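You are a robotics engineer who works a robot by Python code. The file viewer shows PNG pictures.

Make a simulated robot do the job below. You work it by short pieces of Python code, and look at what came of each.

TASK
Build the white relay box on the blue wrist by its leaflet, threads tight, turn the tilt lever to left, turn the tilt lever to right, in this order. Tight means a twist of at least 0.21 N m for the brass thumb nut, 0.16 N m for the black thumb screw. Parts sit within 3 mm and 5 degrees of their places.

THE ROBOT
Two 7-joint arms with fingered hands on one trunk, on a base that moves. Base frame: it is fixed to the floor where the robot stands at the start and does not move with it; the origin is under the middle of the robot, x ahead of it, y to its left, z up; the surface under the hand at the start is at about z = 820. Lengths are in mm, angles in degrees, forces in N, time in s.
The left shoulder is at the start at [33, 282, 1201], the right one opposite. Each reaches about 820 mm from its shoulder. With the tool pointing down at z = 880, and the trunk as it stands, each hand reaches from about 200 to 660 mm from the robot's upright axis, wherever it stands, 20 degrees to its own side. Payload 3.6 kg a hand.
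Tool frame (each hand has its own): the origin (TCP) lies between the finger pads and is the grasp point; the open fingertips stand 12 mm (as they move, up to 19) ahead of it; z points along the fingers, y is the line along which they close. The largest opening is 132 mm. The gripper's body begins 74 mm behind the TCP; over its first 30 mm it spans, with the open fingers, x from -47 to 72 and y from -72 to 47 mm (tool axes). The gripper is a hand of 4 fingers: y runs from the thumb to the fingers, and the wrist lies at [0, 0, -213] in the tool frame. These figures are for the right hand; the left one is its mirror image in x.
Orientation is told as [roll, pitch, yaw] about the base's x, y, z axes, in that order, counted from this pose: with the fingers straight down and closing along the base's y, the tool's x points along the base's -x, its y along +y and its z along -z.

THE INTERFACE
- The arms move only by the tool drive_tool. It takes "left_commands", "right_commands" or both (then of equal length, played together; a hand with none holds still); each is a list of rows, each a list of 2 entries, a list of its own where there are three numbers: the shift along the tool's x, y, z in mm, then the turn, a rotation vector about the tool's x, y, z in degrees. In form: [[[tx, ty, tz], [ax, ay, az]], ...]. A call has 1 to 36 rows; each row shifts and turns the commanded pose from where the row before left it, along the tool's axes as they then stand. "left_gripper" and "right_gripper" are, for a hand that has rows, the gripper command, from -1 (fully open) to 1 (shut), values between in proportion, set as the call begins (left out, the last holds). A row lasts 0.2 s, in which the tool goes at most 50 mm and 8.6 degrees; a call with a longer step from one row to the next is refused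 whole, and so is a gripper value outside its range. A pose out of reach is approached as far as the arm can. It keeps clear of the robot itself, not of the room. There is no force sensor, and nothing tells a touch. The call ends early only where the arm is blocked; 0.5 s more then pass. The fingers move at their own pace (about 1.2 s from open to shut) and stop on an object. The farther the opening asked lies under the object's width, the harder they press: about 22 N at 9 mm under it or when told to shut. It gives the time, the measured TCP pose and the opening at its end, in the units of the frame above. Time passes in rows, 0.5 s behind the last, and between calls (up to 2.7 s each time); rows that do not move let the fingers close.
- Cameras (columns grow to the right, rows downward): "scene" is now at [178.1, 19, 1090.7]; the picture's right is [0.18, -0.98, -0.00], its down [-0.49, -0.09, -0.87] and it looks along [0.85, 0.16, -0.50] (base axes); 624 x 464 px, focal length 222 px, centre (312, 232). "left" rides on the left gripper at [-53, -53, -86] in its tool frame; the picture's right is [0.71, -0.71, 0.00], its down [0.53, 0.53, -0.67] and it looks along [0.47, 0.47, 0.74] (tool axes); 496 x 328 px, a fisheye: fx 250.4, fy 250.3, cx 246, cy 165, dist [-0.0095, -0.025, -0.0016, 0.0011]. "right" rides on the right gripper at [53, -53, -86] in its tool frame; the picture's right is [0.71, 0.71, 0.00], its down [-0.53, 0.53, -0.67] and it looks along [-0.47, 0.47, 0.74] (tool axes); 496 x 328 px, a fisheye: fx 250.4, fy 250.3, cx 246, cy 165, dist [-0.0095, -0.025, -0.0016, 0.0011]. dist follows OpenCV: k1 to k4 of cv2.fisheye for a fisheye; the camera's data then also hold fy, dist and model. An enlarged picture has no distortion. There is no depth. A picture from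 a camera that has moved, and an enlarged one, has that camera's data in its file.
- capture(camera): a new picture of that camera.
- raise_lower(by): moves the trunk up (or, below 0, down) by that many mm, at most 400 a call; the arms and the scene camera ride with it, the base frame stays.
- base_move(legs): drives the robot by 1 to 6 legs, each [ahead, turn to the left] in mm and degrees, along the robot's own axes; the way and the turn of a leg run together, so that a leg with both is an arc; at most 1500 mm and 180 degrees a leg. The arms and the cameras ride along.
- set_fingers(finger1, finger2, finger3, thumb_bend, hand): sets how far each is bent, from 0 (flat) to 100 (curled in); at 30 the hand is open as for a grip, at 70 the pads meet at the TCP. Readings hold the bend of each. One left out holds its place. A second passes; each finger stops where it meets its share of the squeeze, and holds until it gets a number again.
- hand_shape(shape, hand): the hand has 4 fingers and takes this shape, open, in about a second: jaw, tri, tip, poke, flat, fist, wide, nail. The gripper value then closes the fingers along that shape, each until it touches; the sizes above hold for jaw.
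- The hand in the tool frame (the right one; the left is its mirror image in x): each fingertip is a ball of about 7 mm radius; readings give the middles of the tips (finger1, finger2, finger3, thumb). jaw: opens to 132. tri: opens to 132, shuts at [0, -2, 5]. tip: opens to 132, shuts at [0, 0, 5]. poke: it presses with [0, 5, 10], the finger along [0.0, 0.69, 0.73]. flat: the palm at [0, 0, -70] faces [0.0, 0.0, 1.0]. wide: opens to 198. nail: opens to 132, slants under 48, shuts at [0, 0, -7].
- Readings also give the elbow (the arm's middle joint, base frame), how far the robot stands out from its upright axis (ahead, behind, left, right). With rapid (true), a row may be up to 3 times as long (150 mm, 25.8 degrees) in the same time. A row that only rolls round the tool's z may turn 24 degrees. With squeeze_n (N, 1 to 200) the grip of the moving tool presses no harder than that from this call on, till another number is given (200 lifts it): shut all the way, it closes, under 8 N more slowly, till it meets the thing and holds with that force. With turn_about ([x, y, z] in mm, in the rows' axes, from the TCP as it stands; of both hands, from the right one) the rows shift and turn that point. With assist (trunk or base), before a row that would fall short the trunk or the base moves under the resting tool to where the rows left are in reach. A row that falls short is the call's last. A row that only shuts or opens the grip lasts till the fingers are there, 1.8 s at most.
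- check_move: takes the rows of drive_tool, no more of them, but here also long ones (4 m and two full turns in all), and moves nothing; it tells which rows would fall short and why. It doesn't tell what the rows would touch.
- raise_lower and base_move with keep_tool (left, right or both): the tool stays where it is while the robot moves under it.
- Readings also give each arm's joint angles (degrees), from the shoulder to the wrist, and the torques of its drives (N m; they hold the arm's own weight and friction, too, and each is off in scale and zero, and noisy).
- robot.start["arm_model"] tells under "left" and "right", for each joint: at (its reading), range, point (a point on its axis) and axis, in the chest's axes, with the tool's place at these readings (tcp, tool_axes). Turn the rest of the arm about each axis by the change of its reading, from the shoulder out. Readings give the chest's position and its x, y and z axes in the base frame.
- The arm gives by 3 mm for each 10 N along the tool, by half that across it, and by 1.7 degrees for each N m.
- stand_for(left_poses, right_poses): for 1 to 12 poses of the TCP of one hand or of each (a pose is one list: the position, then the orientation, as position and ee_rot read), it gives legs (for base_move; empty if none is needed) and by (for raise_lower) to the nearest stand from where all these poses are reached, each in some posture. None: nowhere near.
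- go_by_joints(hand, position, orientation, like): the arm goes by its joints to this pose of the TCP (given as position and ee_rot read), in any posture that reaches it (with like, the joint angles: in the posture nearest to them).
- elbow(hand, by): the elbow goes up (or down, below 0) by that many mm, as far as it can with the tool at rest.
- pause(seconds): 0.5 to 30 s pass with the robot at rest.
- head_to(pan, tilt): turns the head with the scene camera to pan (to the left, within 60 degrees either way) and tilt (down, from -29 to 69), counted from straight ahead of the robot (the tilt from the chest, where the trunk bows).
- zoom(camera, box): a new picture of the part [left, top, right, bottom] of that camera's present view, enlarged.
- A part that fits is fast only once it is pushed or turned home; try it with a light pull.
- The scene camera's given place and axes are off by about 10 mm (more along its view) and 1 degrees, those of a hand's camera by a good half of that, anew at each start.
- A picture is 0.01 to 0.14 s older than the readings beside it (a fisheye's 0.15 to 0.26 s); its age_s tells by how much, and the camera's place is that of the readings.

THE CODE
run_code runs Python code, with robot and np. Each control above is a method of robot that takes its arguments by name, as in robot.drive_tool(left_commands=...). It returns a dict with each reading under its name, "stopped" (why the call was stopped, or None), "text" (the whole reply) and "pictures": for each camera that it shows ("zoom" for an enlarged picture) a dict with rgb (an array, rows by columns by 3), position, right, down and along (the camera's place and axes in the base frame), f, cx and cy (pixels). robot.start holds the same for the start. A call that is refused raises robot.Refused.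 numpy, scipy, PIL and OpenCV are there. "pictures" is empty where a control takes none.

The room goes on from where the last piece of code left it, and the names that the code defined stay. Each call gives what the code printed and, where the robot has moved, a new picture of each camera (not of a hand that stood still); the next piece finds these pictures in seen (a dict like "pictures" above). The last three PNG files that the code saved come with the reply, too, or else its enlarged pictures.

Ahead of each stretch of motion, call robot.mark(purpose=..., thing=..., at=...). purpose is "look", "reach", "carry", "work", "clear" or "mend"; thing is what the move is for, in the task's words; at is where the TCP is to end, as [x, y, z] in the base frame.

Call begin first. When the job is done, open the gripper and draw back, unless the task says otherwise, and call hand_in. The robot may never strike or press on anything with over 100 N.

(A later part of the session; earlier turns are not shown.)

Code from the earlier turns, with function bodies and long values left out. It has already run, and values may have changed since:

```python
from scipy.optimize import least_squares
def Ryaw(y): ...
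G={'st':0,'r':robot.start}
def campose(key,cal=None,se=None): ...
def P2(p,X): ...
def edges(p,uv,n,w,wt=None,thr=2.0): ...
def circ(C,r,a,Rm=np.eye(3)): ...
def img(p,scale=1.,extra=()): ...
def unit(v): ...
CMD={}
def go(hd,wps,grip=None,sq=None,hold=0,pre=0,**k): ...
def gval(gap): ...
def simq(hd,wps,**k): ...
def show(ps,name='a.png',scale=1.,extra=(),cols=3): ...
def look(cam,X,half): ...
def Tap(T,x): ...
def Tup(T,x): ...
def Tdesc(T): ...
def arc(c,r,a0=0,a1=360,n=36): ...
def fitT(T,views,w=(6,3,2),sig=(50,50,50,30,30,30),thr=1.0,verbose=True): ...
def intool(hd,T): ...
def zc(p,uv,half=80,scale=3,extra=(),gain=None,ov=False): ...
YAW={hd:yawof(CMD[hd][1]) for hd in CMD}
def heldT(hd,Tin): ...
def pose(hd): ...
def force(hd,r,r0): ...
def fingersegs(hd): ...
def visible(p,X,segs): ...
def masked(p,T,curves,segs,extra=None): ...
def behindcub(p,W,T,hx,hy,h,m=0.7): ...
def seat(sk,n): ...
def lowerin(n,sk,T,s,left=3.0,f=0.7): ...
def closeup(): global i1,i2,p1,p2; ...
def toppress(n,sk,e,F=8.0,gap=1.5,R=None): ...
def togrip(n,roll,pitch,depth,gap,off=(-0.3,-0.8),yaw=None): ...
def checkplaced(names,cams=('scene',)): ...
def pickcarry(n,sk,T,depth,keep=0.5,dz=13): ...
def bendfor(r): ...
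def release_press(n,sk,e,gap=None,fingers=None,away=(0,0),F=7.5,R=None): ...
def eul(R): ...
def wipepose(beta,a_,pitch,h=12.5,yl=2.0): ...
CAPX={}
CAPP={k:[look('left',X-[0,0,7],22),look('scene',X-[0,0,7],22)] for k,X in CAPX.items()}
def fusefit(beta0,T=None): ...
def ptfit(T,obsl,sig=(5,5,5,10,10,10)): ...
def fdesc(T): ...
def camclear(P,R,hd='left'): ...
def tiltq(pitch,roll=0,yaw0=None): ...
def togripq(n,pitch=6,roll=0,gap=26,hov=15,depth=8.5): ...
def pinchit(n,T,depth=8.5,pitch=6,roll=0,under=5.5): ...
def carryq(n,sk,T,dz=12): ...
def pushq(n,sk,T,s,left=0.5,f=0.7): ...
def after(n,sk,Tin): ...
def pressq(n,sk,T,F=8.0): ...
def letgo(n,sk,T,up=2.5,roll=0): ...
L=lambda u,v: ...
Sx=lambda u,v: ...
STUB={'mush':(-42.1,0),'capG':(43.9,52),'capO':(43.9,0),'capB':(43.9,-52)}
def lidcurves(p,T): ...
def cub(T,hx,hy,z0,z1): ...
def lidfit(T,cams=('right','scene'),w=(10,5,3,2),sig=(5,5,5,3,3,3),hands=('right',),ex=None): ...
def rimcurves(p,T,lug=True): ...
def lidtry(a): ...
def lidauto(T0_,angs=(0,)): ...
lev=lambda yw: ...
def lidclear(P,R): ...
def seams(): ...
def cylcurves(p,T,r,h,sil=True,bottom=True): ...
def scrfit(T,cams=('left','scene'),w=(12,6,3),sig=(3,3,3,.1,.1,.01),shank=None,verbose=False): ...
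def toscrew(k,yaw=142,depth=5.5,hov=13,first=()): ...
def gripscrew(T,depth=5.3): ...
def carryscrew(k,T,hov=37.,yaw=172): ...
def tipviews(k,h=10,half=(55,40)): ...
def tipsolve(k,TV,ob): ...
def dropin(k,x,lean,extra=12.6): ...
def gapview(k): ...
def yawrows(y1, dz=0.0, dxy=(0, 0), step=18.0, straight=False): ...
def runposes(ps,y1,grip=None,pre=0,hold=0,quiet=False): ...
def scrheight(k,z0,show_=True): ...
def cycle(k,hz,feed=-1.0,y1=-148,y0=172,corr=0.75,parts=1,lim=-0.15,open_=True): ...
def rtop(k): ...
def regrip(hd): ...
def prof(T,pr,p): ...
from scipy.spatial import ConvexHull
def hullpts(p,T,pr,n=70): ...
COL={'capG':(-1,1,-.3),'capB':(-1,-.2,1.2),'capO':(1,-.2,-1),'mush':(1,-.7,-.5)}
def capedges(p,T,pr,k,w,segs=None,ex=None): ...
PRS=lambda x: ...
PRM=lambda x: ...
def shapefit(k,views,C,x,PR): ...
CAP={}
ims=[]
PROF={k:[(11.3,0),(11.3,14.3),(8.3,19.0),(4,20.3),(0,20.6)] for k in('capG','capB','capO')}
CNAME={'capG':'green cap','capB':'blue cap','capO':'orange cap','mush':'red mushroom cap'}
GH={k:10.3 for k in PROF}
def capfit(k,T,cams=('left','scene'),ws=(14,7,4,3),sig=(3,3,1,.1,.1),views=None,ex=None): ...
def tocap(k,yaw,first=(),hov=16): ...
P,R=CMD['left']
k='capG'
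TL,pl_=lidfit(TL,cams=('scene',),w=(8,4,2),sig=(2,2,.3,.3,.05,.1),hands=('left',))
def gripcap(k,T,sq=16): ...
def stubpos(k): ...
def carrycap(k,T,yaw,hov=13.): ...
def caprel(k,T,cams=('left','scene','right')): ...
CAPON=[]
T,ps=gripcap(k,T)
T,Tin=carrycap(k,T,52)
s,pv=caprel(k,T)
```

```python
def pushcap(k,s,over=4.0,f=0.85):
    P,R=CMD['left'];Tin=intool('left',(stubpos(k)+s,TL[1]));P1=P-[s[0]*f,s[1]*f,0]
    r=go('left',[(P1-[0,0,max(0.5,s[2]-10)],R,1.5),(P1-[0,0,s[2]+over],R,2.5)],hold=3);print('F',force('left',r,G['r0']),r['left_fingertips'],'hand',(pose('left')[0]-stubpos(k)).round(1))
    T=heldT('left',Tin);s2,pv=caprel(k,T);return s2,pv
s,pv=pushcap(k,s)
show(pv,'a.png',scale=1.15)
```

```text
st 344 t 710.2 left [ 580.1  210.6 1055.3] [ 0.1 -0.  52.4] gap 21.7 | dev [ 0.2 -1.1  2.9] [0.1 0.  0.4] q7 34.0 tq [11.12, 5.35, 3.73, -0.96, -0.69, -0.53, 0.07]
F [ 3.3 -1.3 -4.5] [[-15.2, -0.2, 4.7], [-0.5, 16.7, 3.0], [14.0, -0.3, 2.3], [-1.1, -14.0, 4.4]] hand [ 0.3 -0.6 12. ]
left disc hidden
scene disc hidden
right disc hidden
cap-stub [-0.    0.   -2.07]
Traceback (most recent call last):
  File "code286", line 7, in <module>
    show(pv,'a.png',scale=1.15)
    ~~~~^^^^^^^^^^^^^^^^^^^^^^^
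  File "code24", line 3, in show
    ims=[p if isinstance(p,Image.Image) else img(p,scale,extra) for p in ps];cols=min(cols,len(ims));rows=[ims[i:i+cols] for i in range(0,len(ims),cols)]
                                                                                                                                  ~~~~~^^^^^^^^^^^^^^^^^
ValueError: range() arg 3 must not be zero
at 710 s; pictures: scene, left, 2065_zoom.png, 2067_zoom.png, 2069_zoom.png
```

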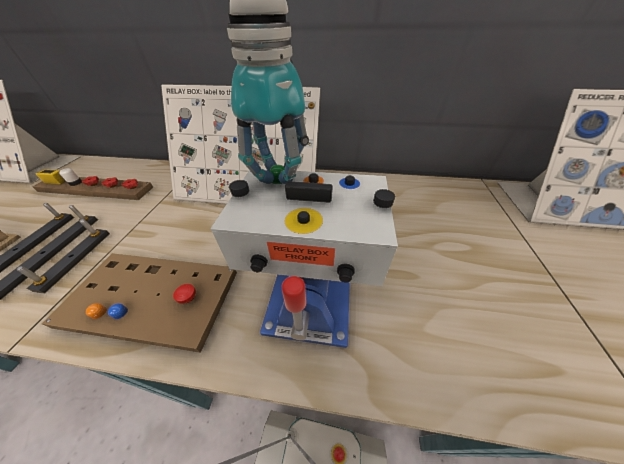

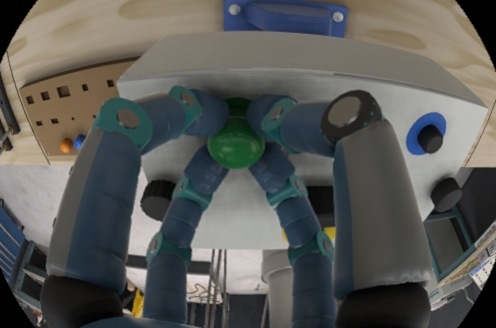

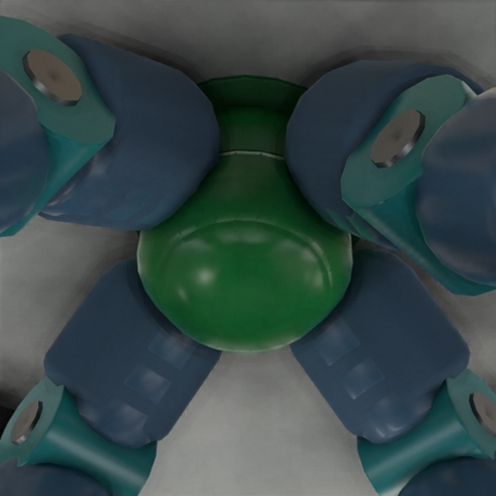

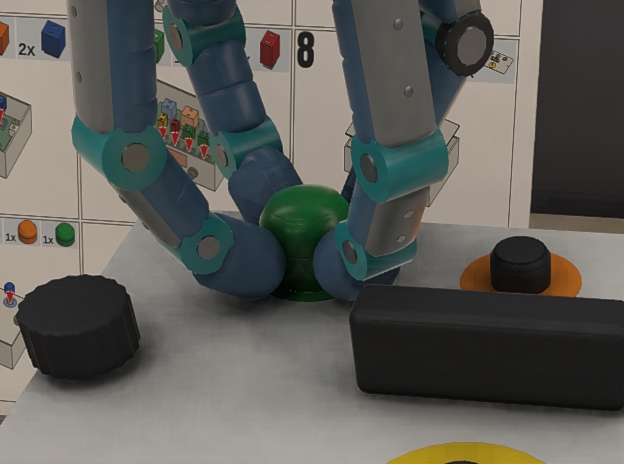

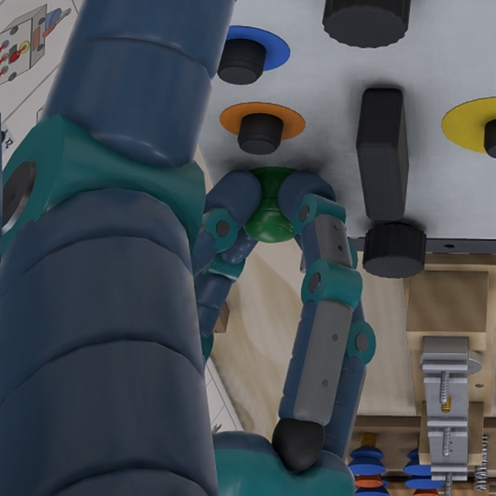

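```python
def capletgo(k,up=1.5):
    P,R=CMD['left'];S=stubpos(k);Pn=pose('left')[0];top=PROF[k][-1][1]
    r=go('left',[(P+[0,0,up],R,0.8),(P+[0,0,up+8],R,5),(P+[0.5*(S[0]-Pn[0]),0.5*(S[1]-Pn[1]),S[2]+top+16.5-Pn[2]+up],R,7)],grip=gval(2*PROF[k][0][0]+8),ease=False,hold=2)
    return caprel(k,(S,TL[1]))
s,pv=capletgo(k);print('hand',pose('left')[0]-stubpos(k))
show(pv,'a.png',scale=1.15)
```

```text
st 345 t 712.5 left [ 579.4  209.7 1082. ] [ 0.  -0.1 52.4] gap 30.4 | dev [-0.3 -2.3  3. ] [ 0.1 -0.1  0.4] q7 34.4 tq [12.29, 4.79, 4.29, -0.2, -0.1, 0.02, 0.11]
left disc shift [-0.1 -0.5  0. ] rel [-0.12  0.08  0.  ] per mm up [0.57 0.03]
scene disc shift [0.3 0.3 0. ] rel [-3.23 -1.3  -0.  ] per mm up [-1.59 -0.74]
right disc shift [-0.8  1.7  0. ] rel [ 0.22 -3.31 -0.  ] per mm up [-0.16 -2.66]
cap-stub [-0.36 -0.06 -1.22]
hand [-0.4  -1.54 38.75]
at 713 s; pictures: scene, left, a.png
```

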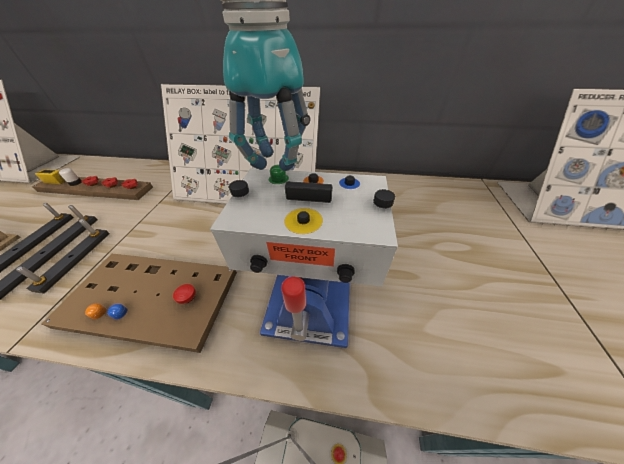

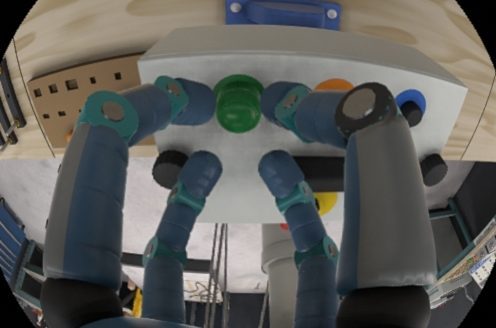

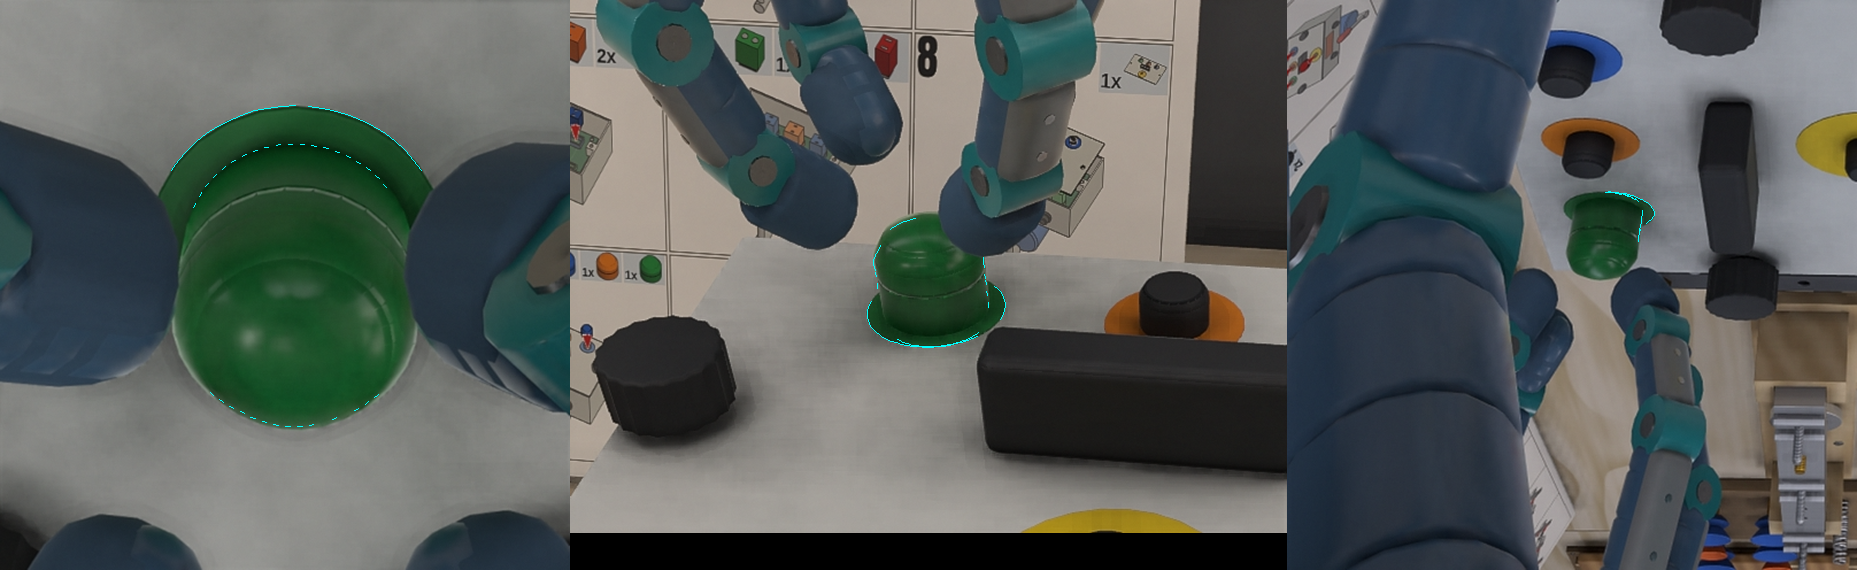

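```python
def cappress(k,over=7.0):
    S=stubpos(k);top=PROF[k][-1][1];robot.mark(purpose='work',thing=CNAME[k],at=list(map(float,S+[0,0,top+11])))
    P,R=CMD['left'];c=S-pose('left')[0]
    r=go('left',[(P+[c[0]*0.6,c[1]*0.6,-1.5],R,1.5)],grip=gval(2),sq=200,hold=2);G['r1']=r
    P,R=CMD['left'];c=S+[0,0,top+11.3]-pose('left')[0]
    r=go('left',[(P+[c[0]*0.4,c[1]*0.4,c[2]-over],R,2.8)],hold=2);print('F',force('left',r,G['r1']),'hand',(pose('left')[0]-S).round(1),r['left_fingertips'])
    ims=[]
    for c_,hf in (('scene',120),('right',90)):
        X=S+[0,0,9];p=look(c_,X,14);ims.append(zc(p,P2(p,X),hf,300/hf,gain=(1,90)))
    return ims
ims=cappress(k);CAPON.append(k)
k='capO';P,R=CMD['left']
r=go('left',[(P+[0,0,18],YAW['left'],9)],ease=False)
T,ps=tocap(k,59,first=[([P[0]-8,P[1]+40,1104],53),([470,400,1040],56)])
X=stubpos('capG')+[0,0,9]
for c_,hf in (('scene',120),('right',90)):
    p=look(c_,X,14);ims.append(zc(p,P2(p,X),hf,300/hf,gain=(1,90)))
show(ims+[img(p_,1.2) for p_ in ps],'a.png',cols=3)
```

```text
st 346 t 714.5 left [ 579.5  210.8 1079.5] [ 0.  -0.  52.4] gap 0.0 | dev [-0.4 -2.2  2. ] [ 0.  -0.   0.4] q7 34.2 tq [11.41, 4.63, 4.39, 0.32, -0.19, -0.08, 0.13]
st 347 t 716.2 left [ 579.6  211.5 1075.7] [ 0.  -0.3 52.5] gap 0.0 | dev [-0.4 -1.7  9.6] [ 0.2 -0.2  0.5] q7 34.1 tq [7.43, 0.81, 2.1, -0.1, -0.25, -1.78, 0.12]
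F [  3.2  -7.3 -14.2] hand [-0.2  0.2 32.5] [[-5.6, 0.3, 7.0], [-0.1, 5.3, 6.5], [5.4, 0.2, 5.2], [-0.4, -4.2, 6.2]]
st 348 t 717.1 left [ 579.9  209.9 1086.1] [ 0.1 -0.  52.4] gap 0.0 | dev [-0.1 -3.3  2. ] [0.1 0.  0.4] q7 34.3 tq [11.75, 4.7, 4.48, -0.17, -0.2, -0.01, 0.16]
(array([  42.,   79.,  -97.,  110., -123.,   40.,   23.]), np.float64(0.1))
st 349 t 720.7 left [385.8 506.7 870.3] [ 0.3  0.  59.7] gap 33.3 | dev [-4.4 -5.1  1.9] [0.1 0.3 0.7] q7 25.3 tq [5.58, 11.01, 2.54, 1.17, -0.15, -0.02, 0.12]
cap [387.36 508.83 840.01] hand [385.8  506.74 870.32]
shrunk
at 721 s; pictures: scene, left, a.png
```

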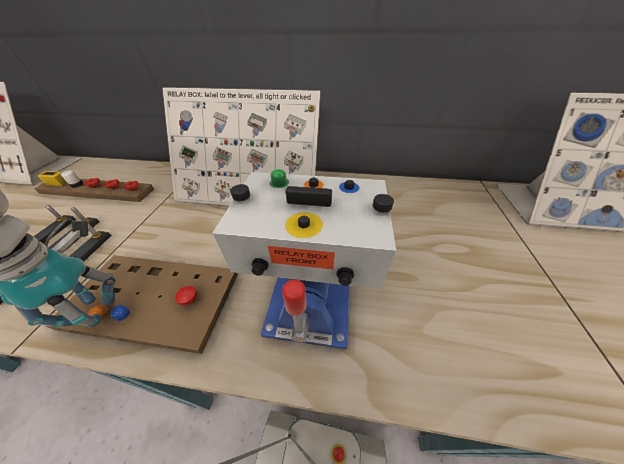

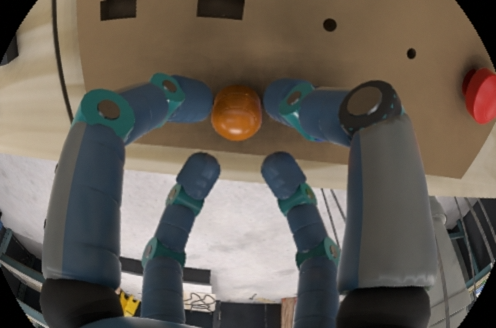

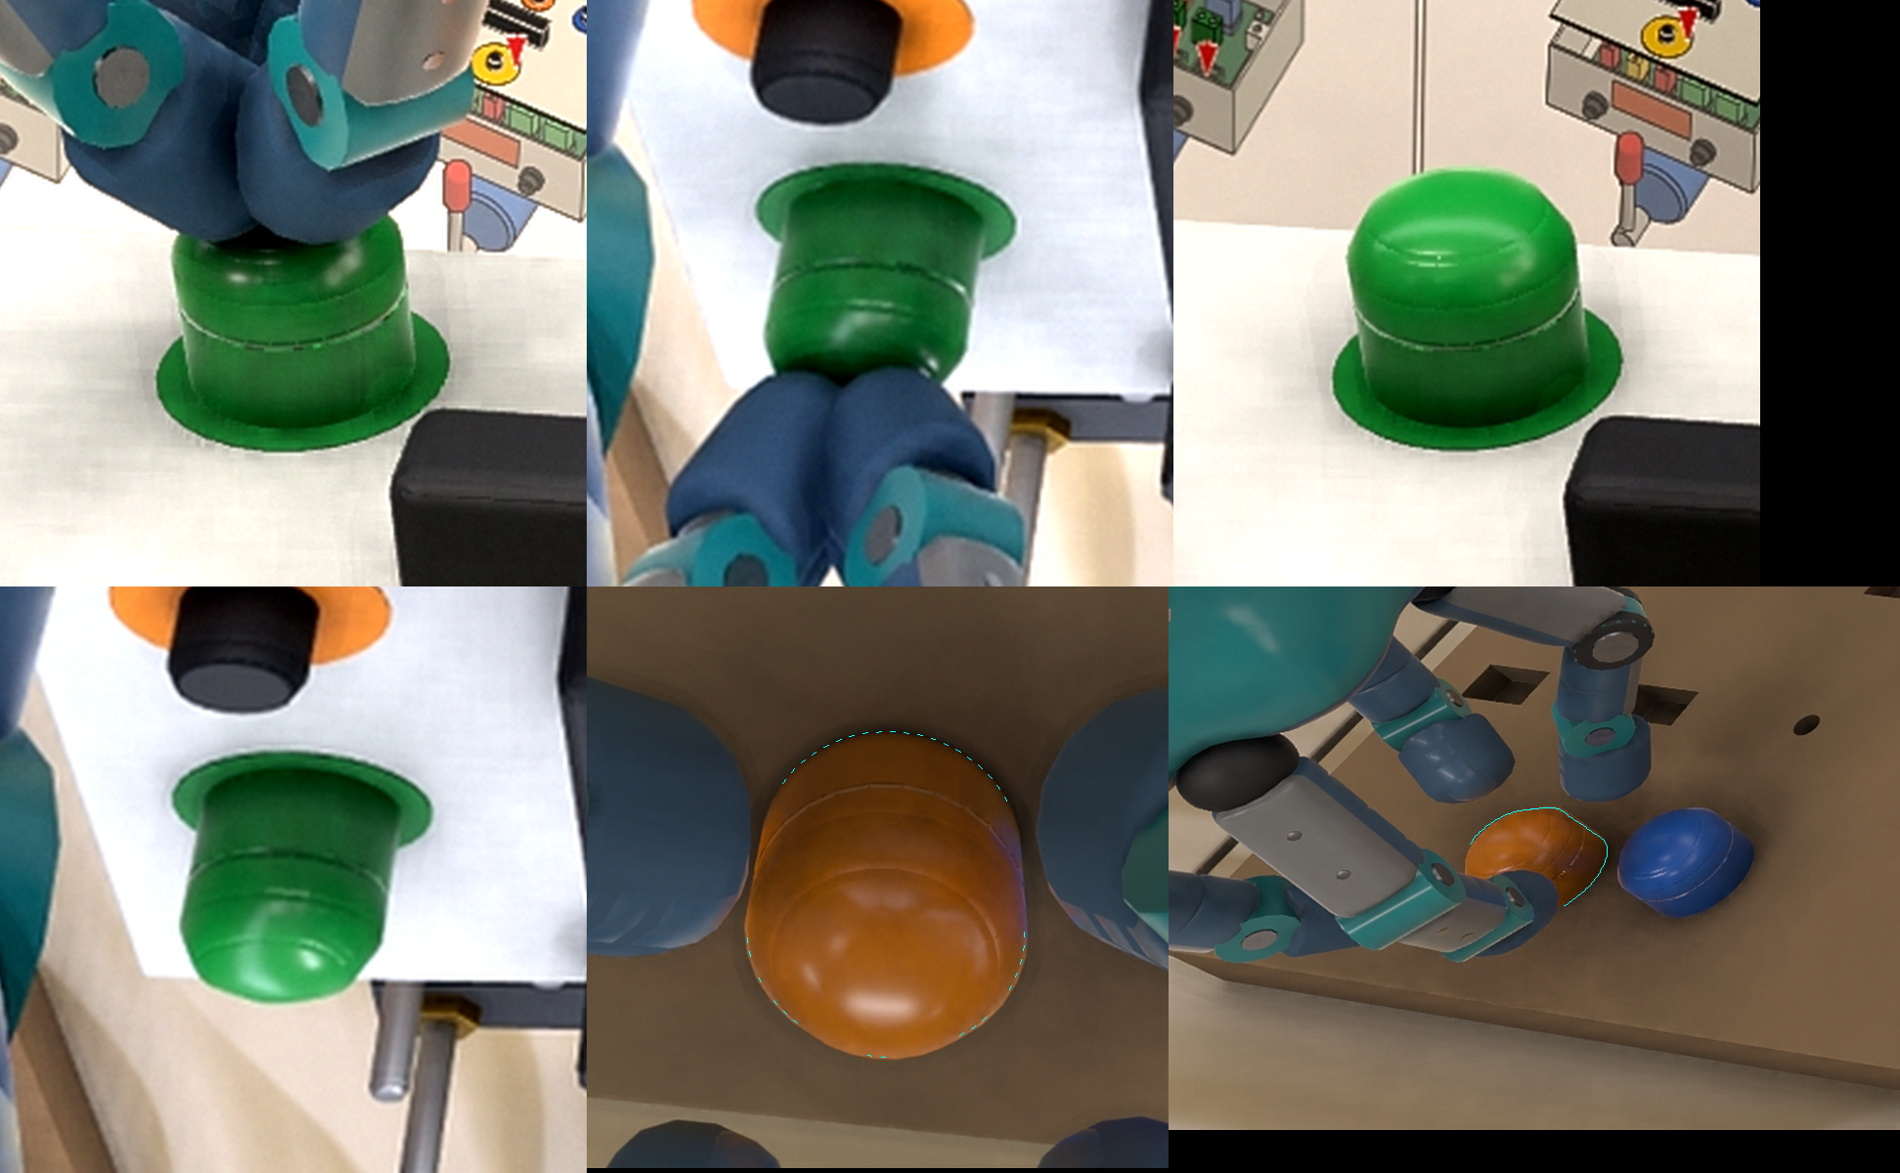

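```python
T,ps=gripcap(k,(T[0]+[-0.8,0,0],T[1]))
T,Tin=carrycap(k,T,52,hov=14)
s,pv=caprel(k,T)
show(pv,'a.png',scale=1.15)
```

```text
st 350 t 721.9 left [387.3 507.8 855.5] [ 0.3  0.1 59.7] gap 33.3 | dev [-3.6 -5.8  1.9] [0.1 0.3 0.7] q7 24.9 tq [5.97, 10.65, 2.49, 1.18, -0.23, 0.06, 0.17]
miss [ 0.74 -1.04 -0.01]
st 351 t 723.6 left [387.1 508.  855.6] [ 0.3  0.  59.7] gap 21.5 | dev [-3.8 -5.6  2. ] [0.1 0.3 0.7] q7 24.9 tq [6.12, 10.42, 2.53, 1.14, -0.18, -0.05, 0.1]
[[-15.0, 0.3, 4.0], [-0.4, 15.9, 3.9], [14.9, -0.1, 3.8], [0.3, -15.4, 4.3]] 21.5
cap [386.42 508.02 841.86   0.09  -0.23  -0.  ] in tool [ 0.34  0.52 13.76]
(array([ 81.,  32., -84.,  93., -95.,  77.,  35.]), np.float64(0.2))
st 352 t 728.3 left [ 587.7  160.9 1069.8] [ 0.2 -0.2 52.9] gap 20.8 | dev [ 1.2 -1.   1.5] [0.3 0.  0.9] q7 36.3 tq [11.97, 5.63, 4.57, 0.23, -0.15, -0.07, 0.11]
[[-13.9, 0.1, 4.5], [-0.4, 15.9, 3.9], [14.9, -0.1, 3.8], [0.3, -14.3, 4.6]]
left disc shift [ 0.1 -0.2  0. ] rel [ 2.47  1.74 12.7 ] per mm up [0.76 0.05]
scene disc shift [0.5 0.2 0. ] rel [ 0.67  1.4  12.7 ] per mm up [-1.69 -0.46]
right disc shift [0.5 1.6 0. ] rel [ 1.21  1.32 12.7 ] per mm up [-0.21 -2.56]
cap-stub [ 1.64  1.72 12.1 ]
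at 728 s; pictures: scene, left, a.png
```

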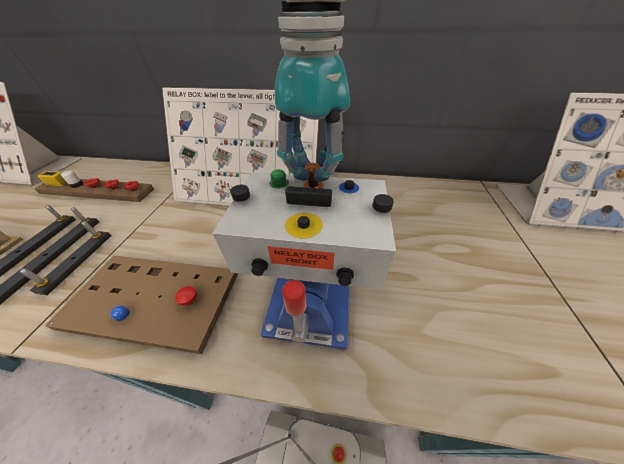

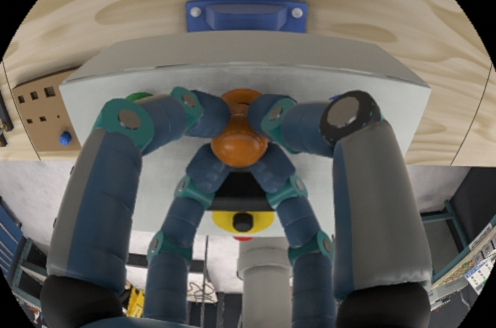

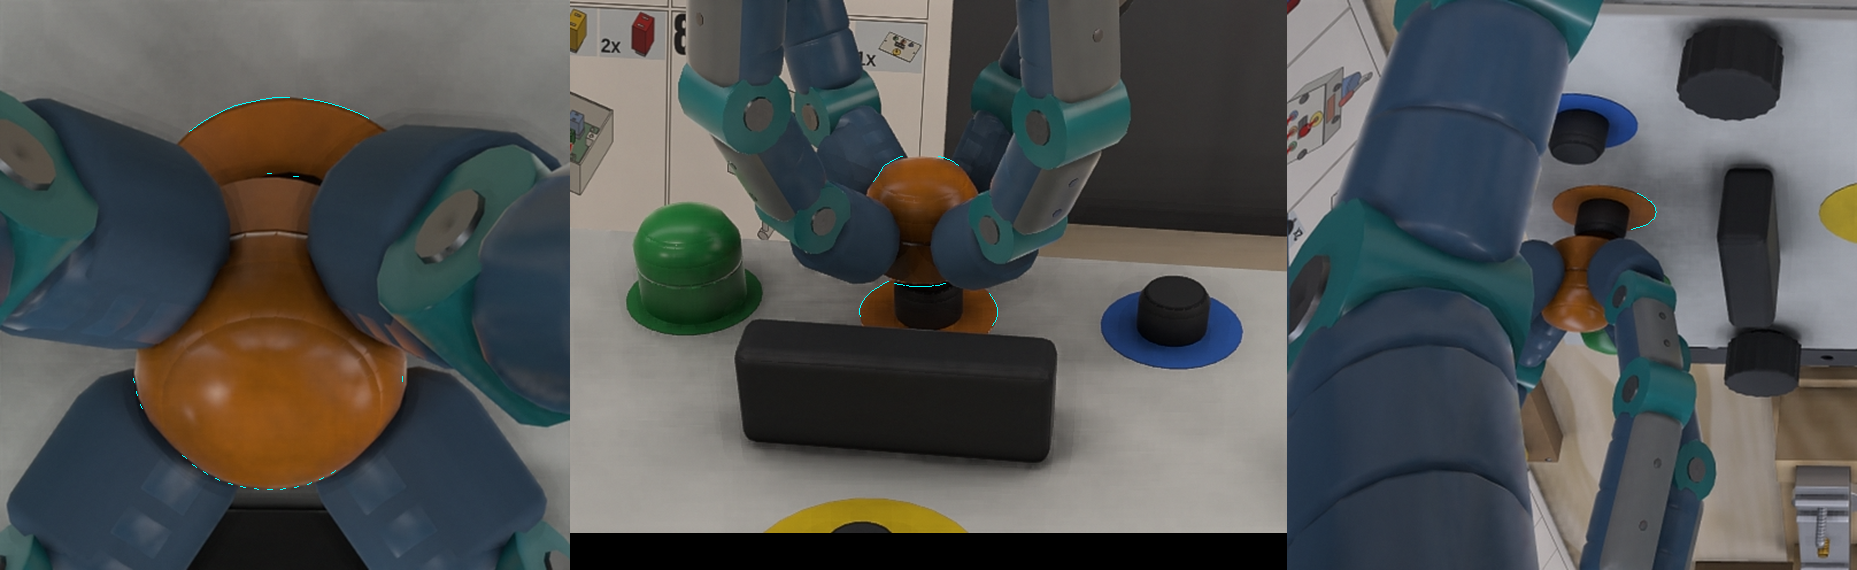

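```python
def pushcap(k,s,over=3.5,f=0.9):
    P,R=CMD['left'];P1=P-[s[0]*f,s[1]*f,0]
    r=go('left',[(P1-[0,0,max(0.5,s[2]-10)],R,1.5),(P1-[0,0,s[2]+over],R,2.5)],hold=3);print('F',force('left',r,G['r0']),r['left_fingertips'],'hand',(pose('left')[0]-stubpos(k)).round(1))
    ims=[]
    for c_,hf in (('scene',130),('right',100),('left',240)):
        X=stubpos(k)+[0,0,9];p=look(c_,X,20);ims.append(zc(p,P2(p,X),hf,300/hf,gain=(1,90)))
    show(ims,'a.png',cols=3)
pushcap(k,s)
```

```text
st 353 t 731.2 left [ 585.8  159.4 1057.2] [ 0.1 -0.2 52.9] gap 20.8 | dev [ 0.8 -0.9  4.5] [ 0.2 -0.   0.9] q7 36.5 tq [10.71, 4.08, 3.64, -0.37, -0.43, -0.7, 0.13]
F [ 2.2 -2.8 -5.8] [[-13.9, 0.1, 4.5], [-0.4, 15.9, 3.9], [14.9, -0.1, 3.8], [0.3, -14.3, 4.6]] hand [-0.1 -0.2 13.9]
at 731 s; pictures: scene, left, a.png
```

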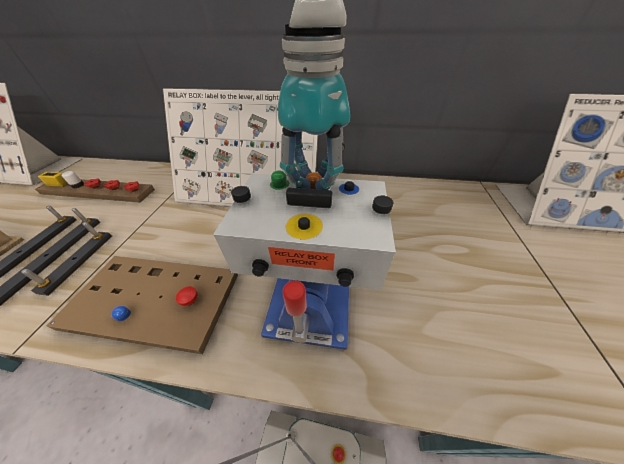

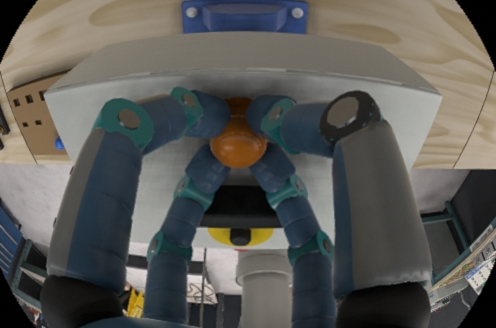

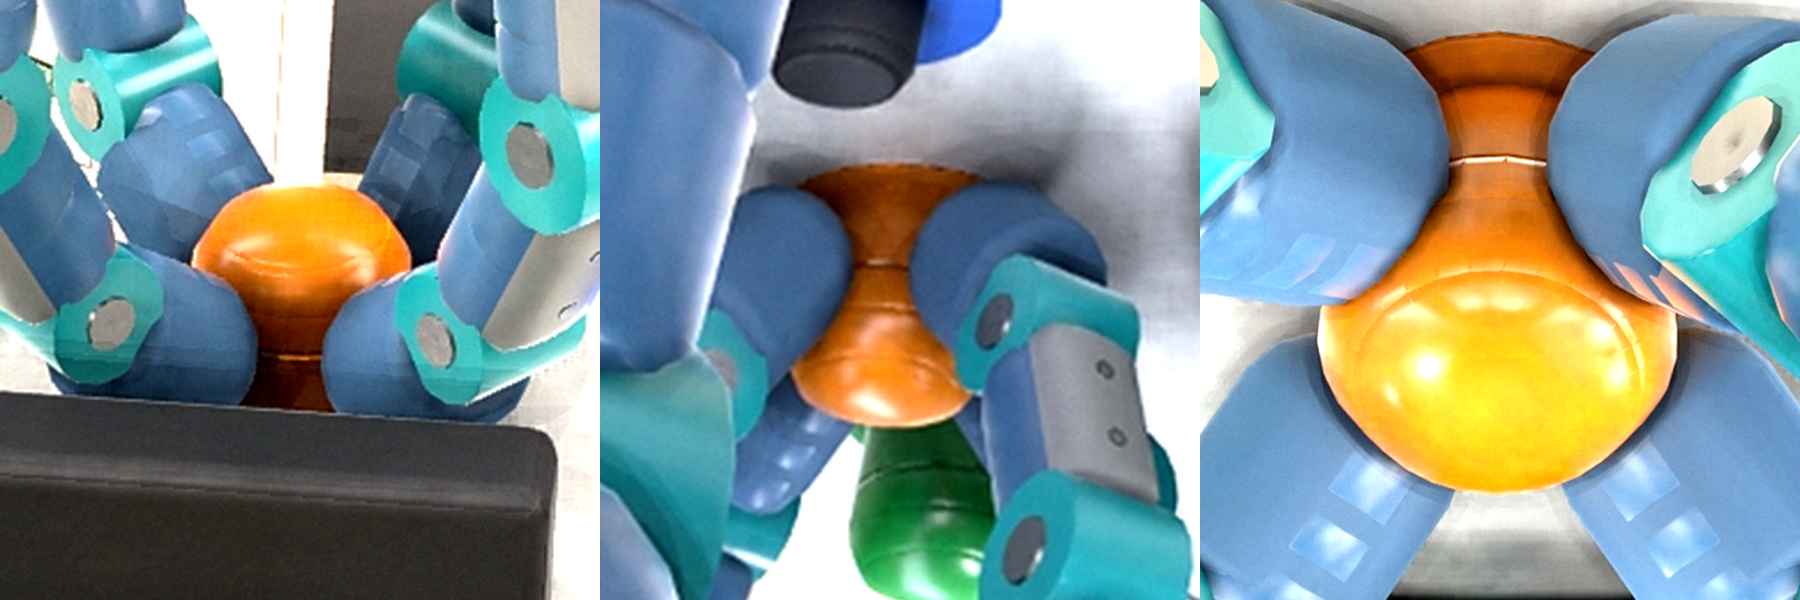

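```python
s,pv=capletgo(k,up=2.0)
ims=[]
if np.hypot(*s[:2])<2 and s[2]<3:
    ims=cappress(k);CAPON.append(k)
    k='capB';P,R=CMD['left']
    r=go('left',[(P+[0,0,18],YAW['left'],9)],ease=False)
    T,ps=tocap(k,52,first=[([P[0]-8,P[1]+40,1106],52),([545,290,1106],52),([470,400,1040],52)])
    X=stubpos('capO')+[0,0,9]
    for c_,hf in (('scene',120),('right',90)):
        p=look(c_,X,14);ims.append(zc(p,P2(p,X),hf,300/hf,gain=(1,90)))
    show(ims+[img(p_,1.0) for p_ in ps],'a.png',cols=3)
else: show(pv,'a.png',scale=1.1)
```

```text
st 354 t 733.7 left [ 586.   157.5 1079.8] [ 0.1 -0.2 52.9] gap 30.1 | dev [ 1.  -3.   1.9] [0.2 0.  0.9] q7 36.8 tq [12.31, 4.98, 4.27, -0.17, -0.18, -0.06, 0.06]
left disc shift [-0.2 -1.2  0. ] rel [ 0.  0. -0.] per mm up [0.59 0.02]
scene disc shift [0.6 0.1 0. ] rel [-2.03 -0.77 -0.  ] per mm up [-1.54 -0.41]
right disc shift [-0.   2.3  0. ] rel [0.45 0.23 0.  ] per mm up [-0.19 -2.36]
cap-stub [-0.14 -0.16 -0.7 ]
st 355 t 735.0 left [ 586.7  160.3 1078.1] [ 0.2 -0.2 52.9] gap 0.0 | dev [ 1.7 -1.5  1.7] [0.3 0.1 0.9] q7 36.8 tq [12.1, 5.46, 4.19, -0.03, -0.19, -0.03, 0.1]
st 356 t 736.5 left [ 586.4  158.  1075.5] [ 0.  -0.1 52.9] gap 0.0 | dev [ 1.8 -3.5  9. ] [ 0.1 -0.   0.9] q7 36.6 tq [8.28, 3.86, 1.69, -0.98, -0.54, -0.49, 0.1]
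F [  2.3  -2.  -11.3] hand [ 0.5 -1.7 32.2] [[-5.8, 0.4, 5.5], [1.1, 4.5, 5.7], [4.9, 0.0, 5.4], [0.1, -5.2, 5.7]]
st 357 t 737.4 left [ 585.4  159.4 1085.9] [ 0.1 -0.2 52.9] gap 0.0 | dev [ 0.8 -2.1  1.4] [ 0.2 -0.   0.9] q7 36.9 tq [12.1, 5.37, 4.29, 0.31, -0.11, 0.1, 0.15]
(array([  43.,   74.,  -97.,  111., -127.,   44.,   23.]), np.float64(0.1))
st 358 t 741.0 left [397.6 468.8 869.6] [ 0.2 -0.2 53. ] gap 32.5 | dev [-2.1 -5.   1.2] [0.2 0.  1. ] q7 25.3 tq [6.57, 10.15, 2.5, 1.74, -0.13, 0.01, 0.11]
cap [396.98 470.15 840.67] hand [397.6  468.85 869.6 ]
at 741 s; pictures: scene, left, a.png
```

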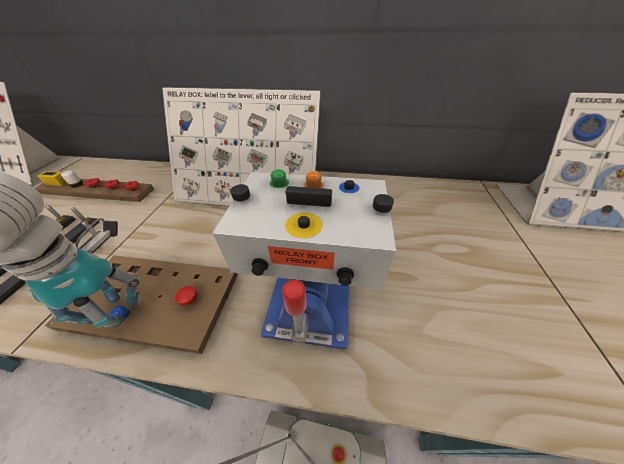

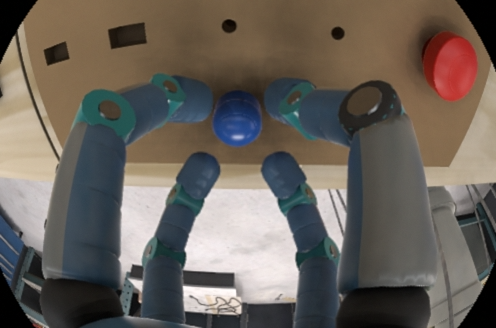

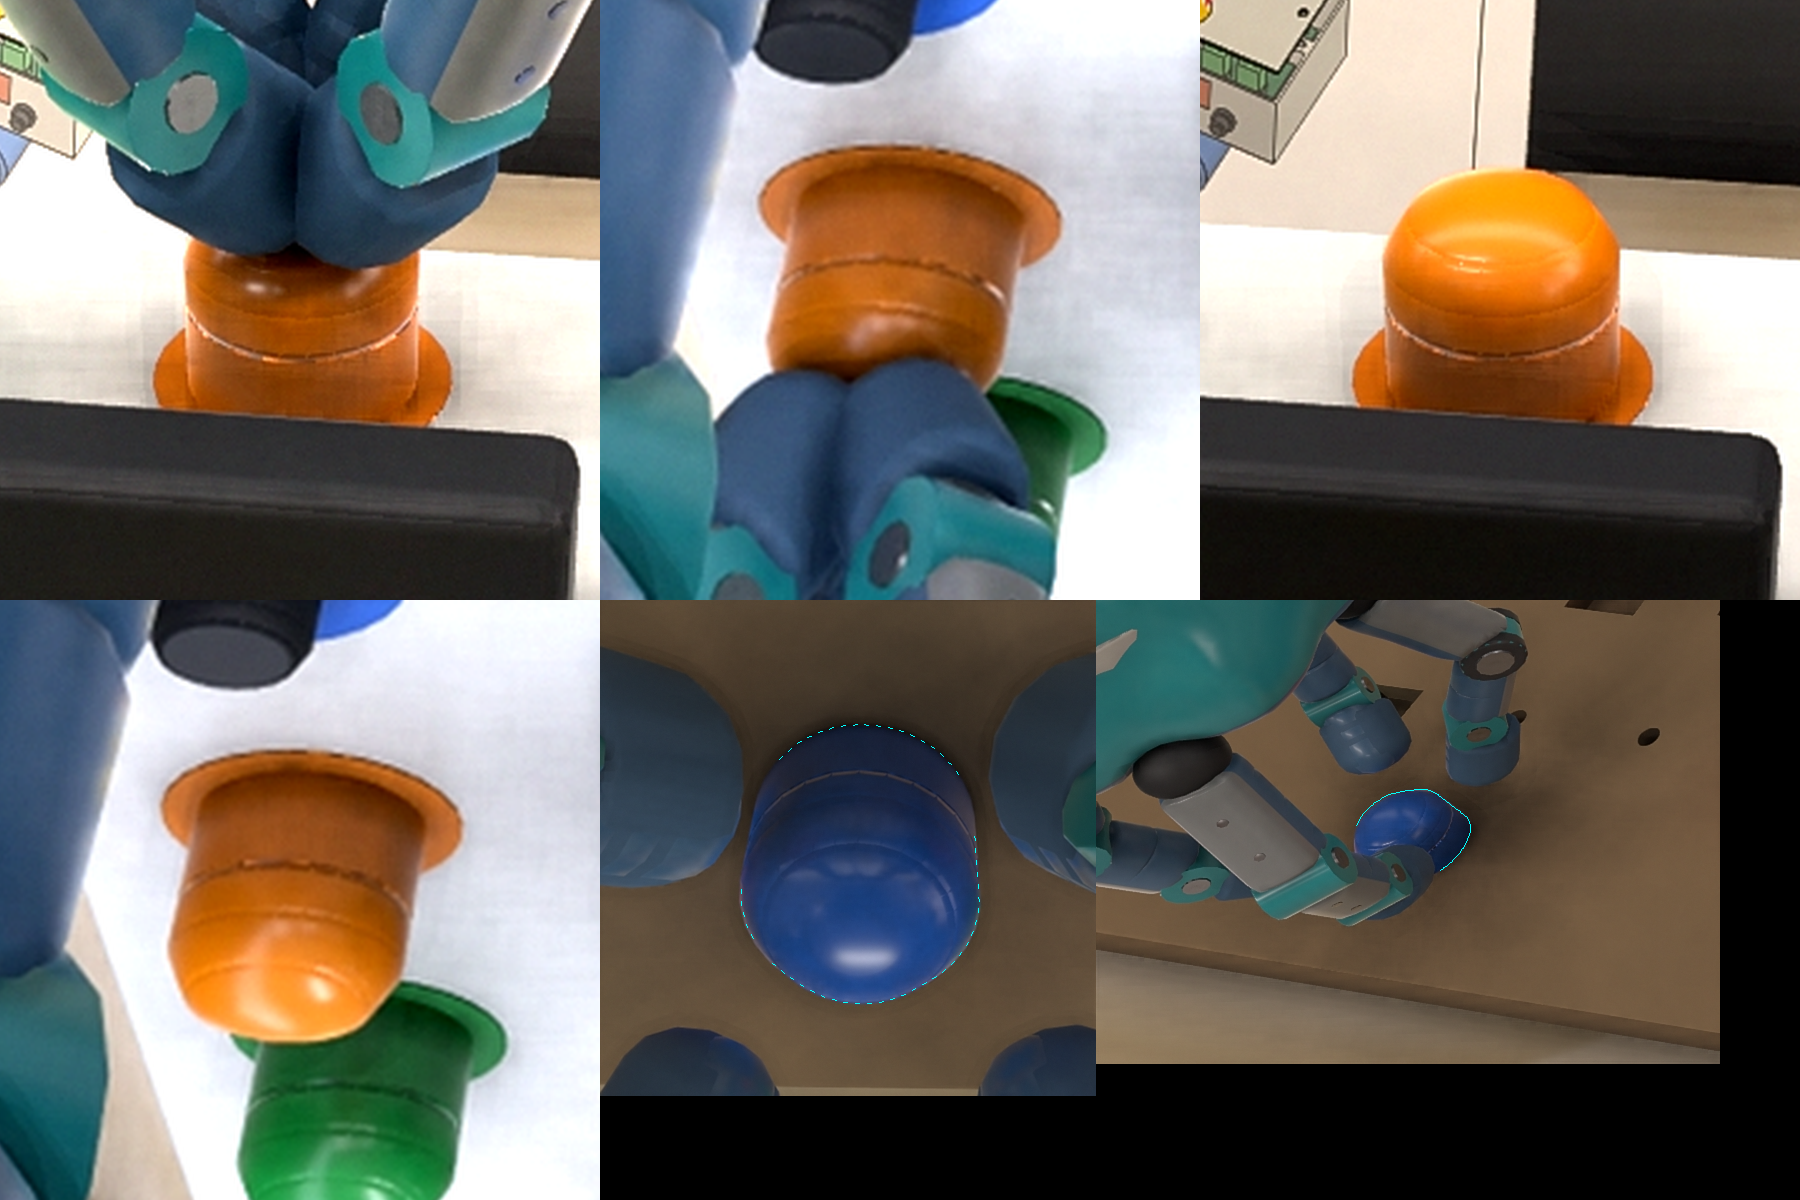

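```python
T,ps=gripcap(k,(T[0]+[-0.8,0,0],T[1])); T,Tin=carrycap(k,T,52,hov=14); s,pv=caprel(k,T)
show([img(p) if False else p for p in pv],'a.png',cols=3)
```

```text
st 359 t 742.4 left [396.4 470.7 856.5] [ 0.2 -0.2 52.9] gap 32.5 | dev [-2.2 -4.2  2.2] [0.3 0.1 0.9] q7 25.2 tq [6.15, 10.46, 2.67, 1.9, -0.22, -0.02, 0.15]
miss [0.17 0.58 1.03]
st 360 t 744.0 left [396.1 470.9 856.6] [ 0.2 -0.2 52.9] gap 20.7 | dev [-2.4 -4.   2.3] [0.3 0.1 0.9] q7 25.2 tq [6.32, 9.55, 2.51, 1.68, -0.17, -0.02, 0.09]
[[-14.7, 0.2, 4.1], [0.4, 16.0, 3.8], [15.0, 0.3, 4.0], [0.5, -15.2, 3.9]] 20.7
cap [395.46 471.02 841.39   0.1   -0.72  -0.  ] in tool [ 0.35  0.51 15.24]
(array([ 83.,  23., -84.,  84., -93.,  78.,  36.]), np.float64(0.2))
st 361 t 748.9 left [ 594.9  104.6 1070.9] [ 0.2 -0.1 53. ] gap 20.7 | dev [ 2.3 -5.7  1.1] [0.2 0.1 1. ] q7 36.9 tq [12.55, 4.51, 4.01, 0.06, -0.15, -0.03, 0.09]
[[-14.7, 0.2, 4.1], [0.4, 16.0, 3.8], [15.0, 0.3, 4.0], [0.5, -15.2, 3.9]]
left disc shift [ 0.7 -1.5 -0. ] rel [ 2.1  -1.71 12.34] per mm up [0.74 0.05]
scene disc shift [0.2 0.  0. ] rel [ 1.39 -2.4  12.34] per mm up [-1.7  -0.11]
right disc hidden
cap-stub [ 1.9  -2.05 12.07]
at 749 s; pictures: scene, left, a.png
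```

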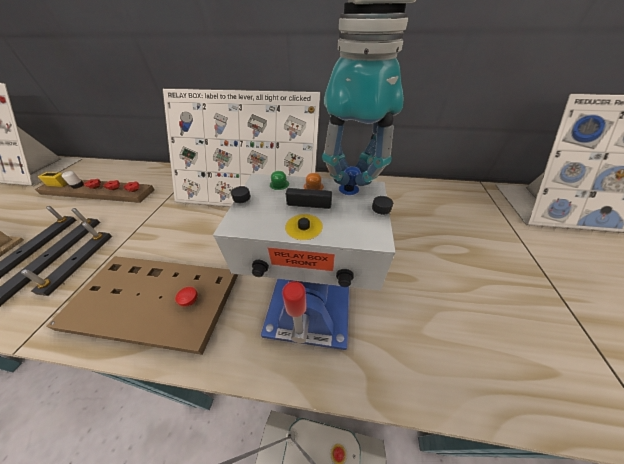

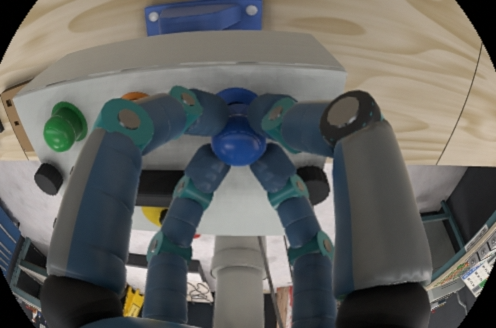

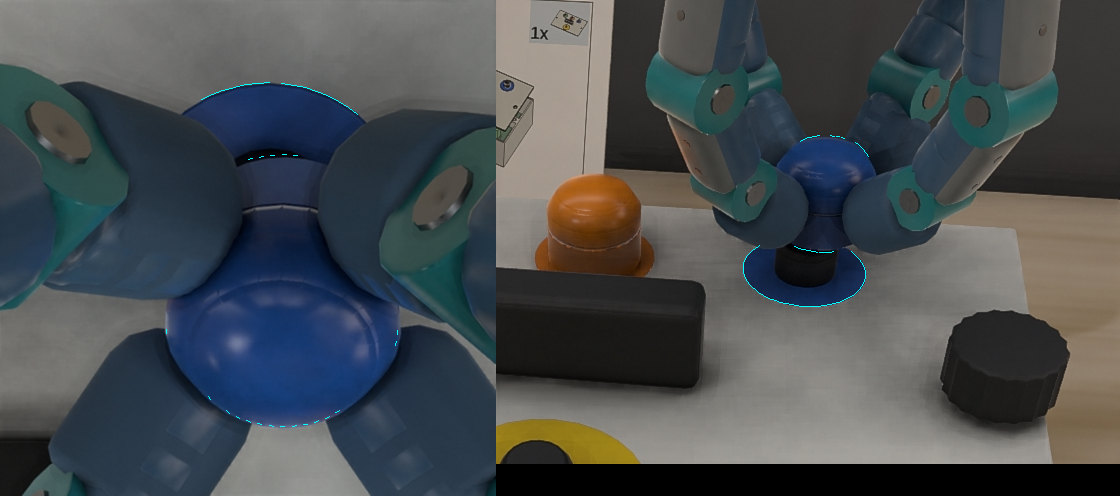

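```python
P,R=CMD['left']
r=go('left',[(P-[s[0]*0.95,s[1]*0.95,1.2],R,1.5)],hold=3);G['r0']=r
T=heldT('left',Tin);s,pv=caprel(k,T);show(pv,'a.png')
```

```text
st 362 t 750.0 left [ 592.9  108.4 1069.3] [ 0.2 -0.1 53. ] gap 20.7 | dev [ 2.1 -3.8  0.8] [0.2 0.1 1. ] q7 37.2 tq [12.51, 4.93, 4.22, -0.14, -0.19, -0.03, 0.12]
left disc shift [ 0.2 -0.1  0. ] rel [ 0.6   0.73 10.76] per mm up [0.75 0.05]
scene disc shift [ 0.1 -0.1  0. ] rel [-0.37  0.41 10.76] per mm up [-1.67 -0.13]
right disc hidden
cap-stub [ 0.31  0.58 10.41]
at 750 s; pictures: scene, a.png
```

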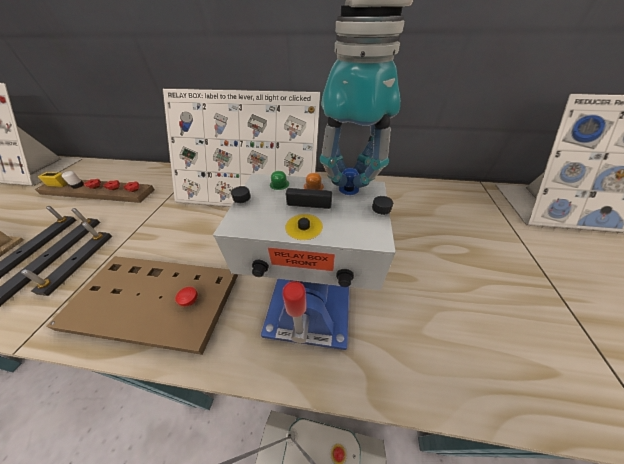

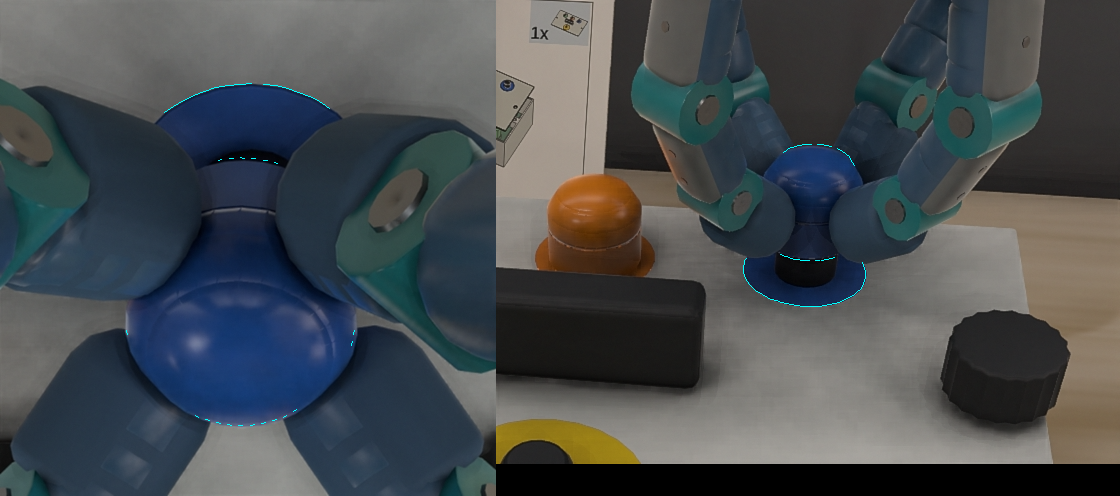

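```python
pushcap(k,s,f=0.5)
```

```text
st 363 t 752.1 left [ 592.2  107.6 1057.6] [ 0.1 -0.1 52.9] gap 20.7 | dev [ 1.6 -4.3  2.9] [0.1 0.  0.9] q7 36.8 tq [11.05, 6.23, 2.98, -1.17, -0.67, 0.37, 0.12]
F [ 1.7  2.4 -3.5] [[-14.7, 0.2, 4.1], [-0.1, 14.8, 3.6], [15.0, 0.3, 4.0], [0.5, -15.2, 3.9]] hand [ 0.3 -0.4 14.2]
at 752 s; pictures: scene, left, a.png
```

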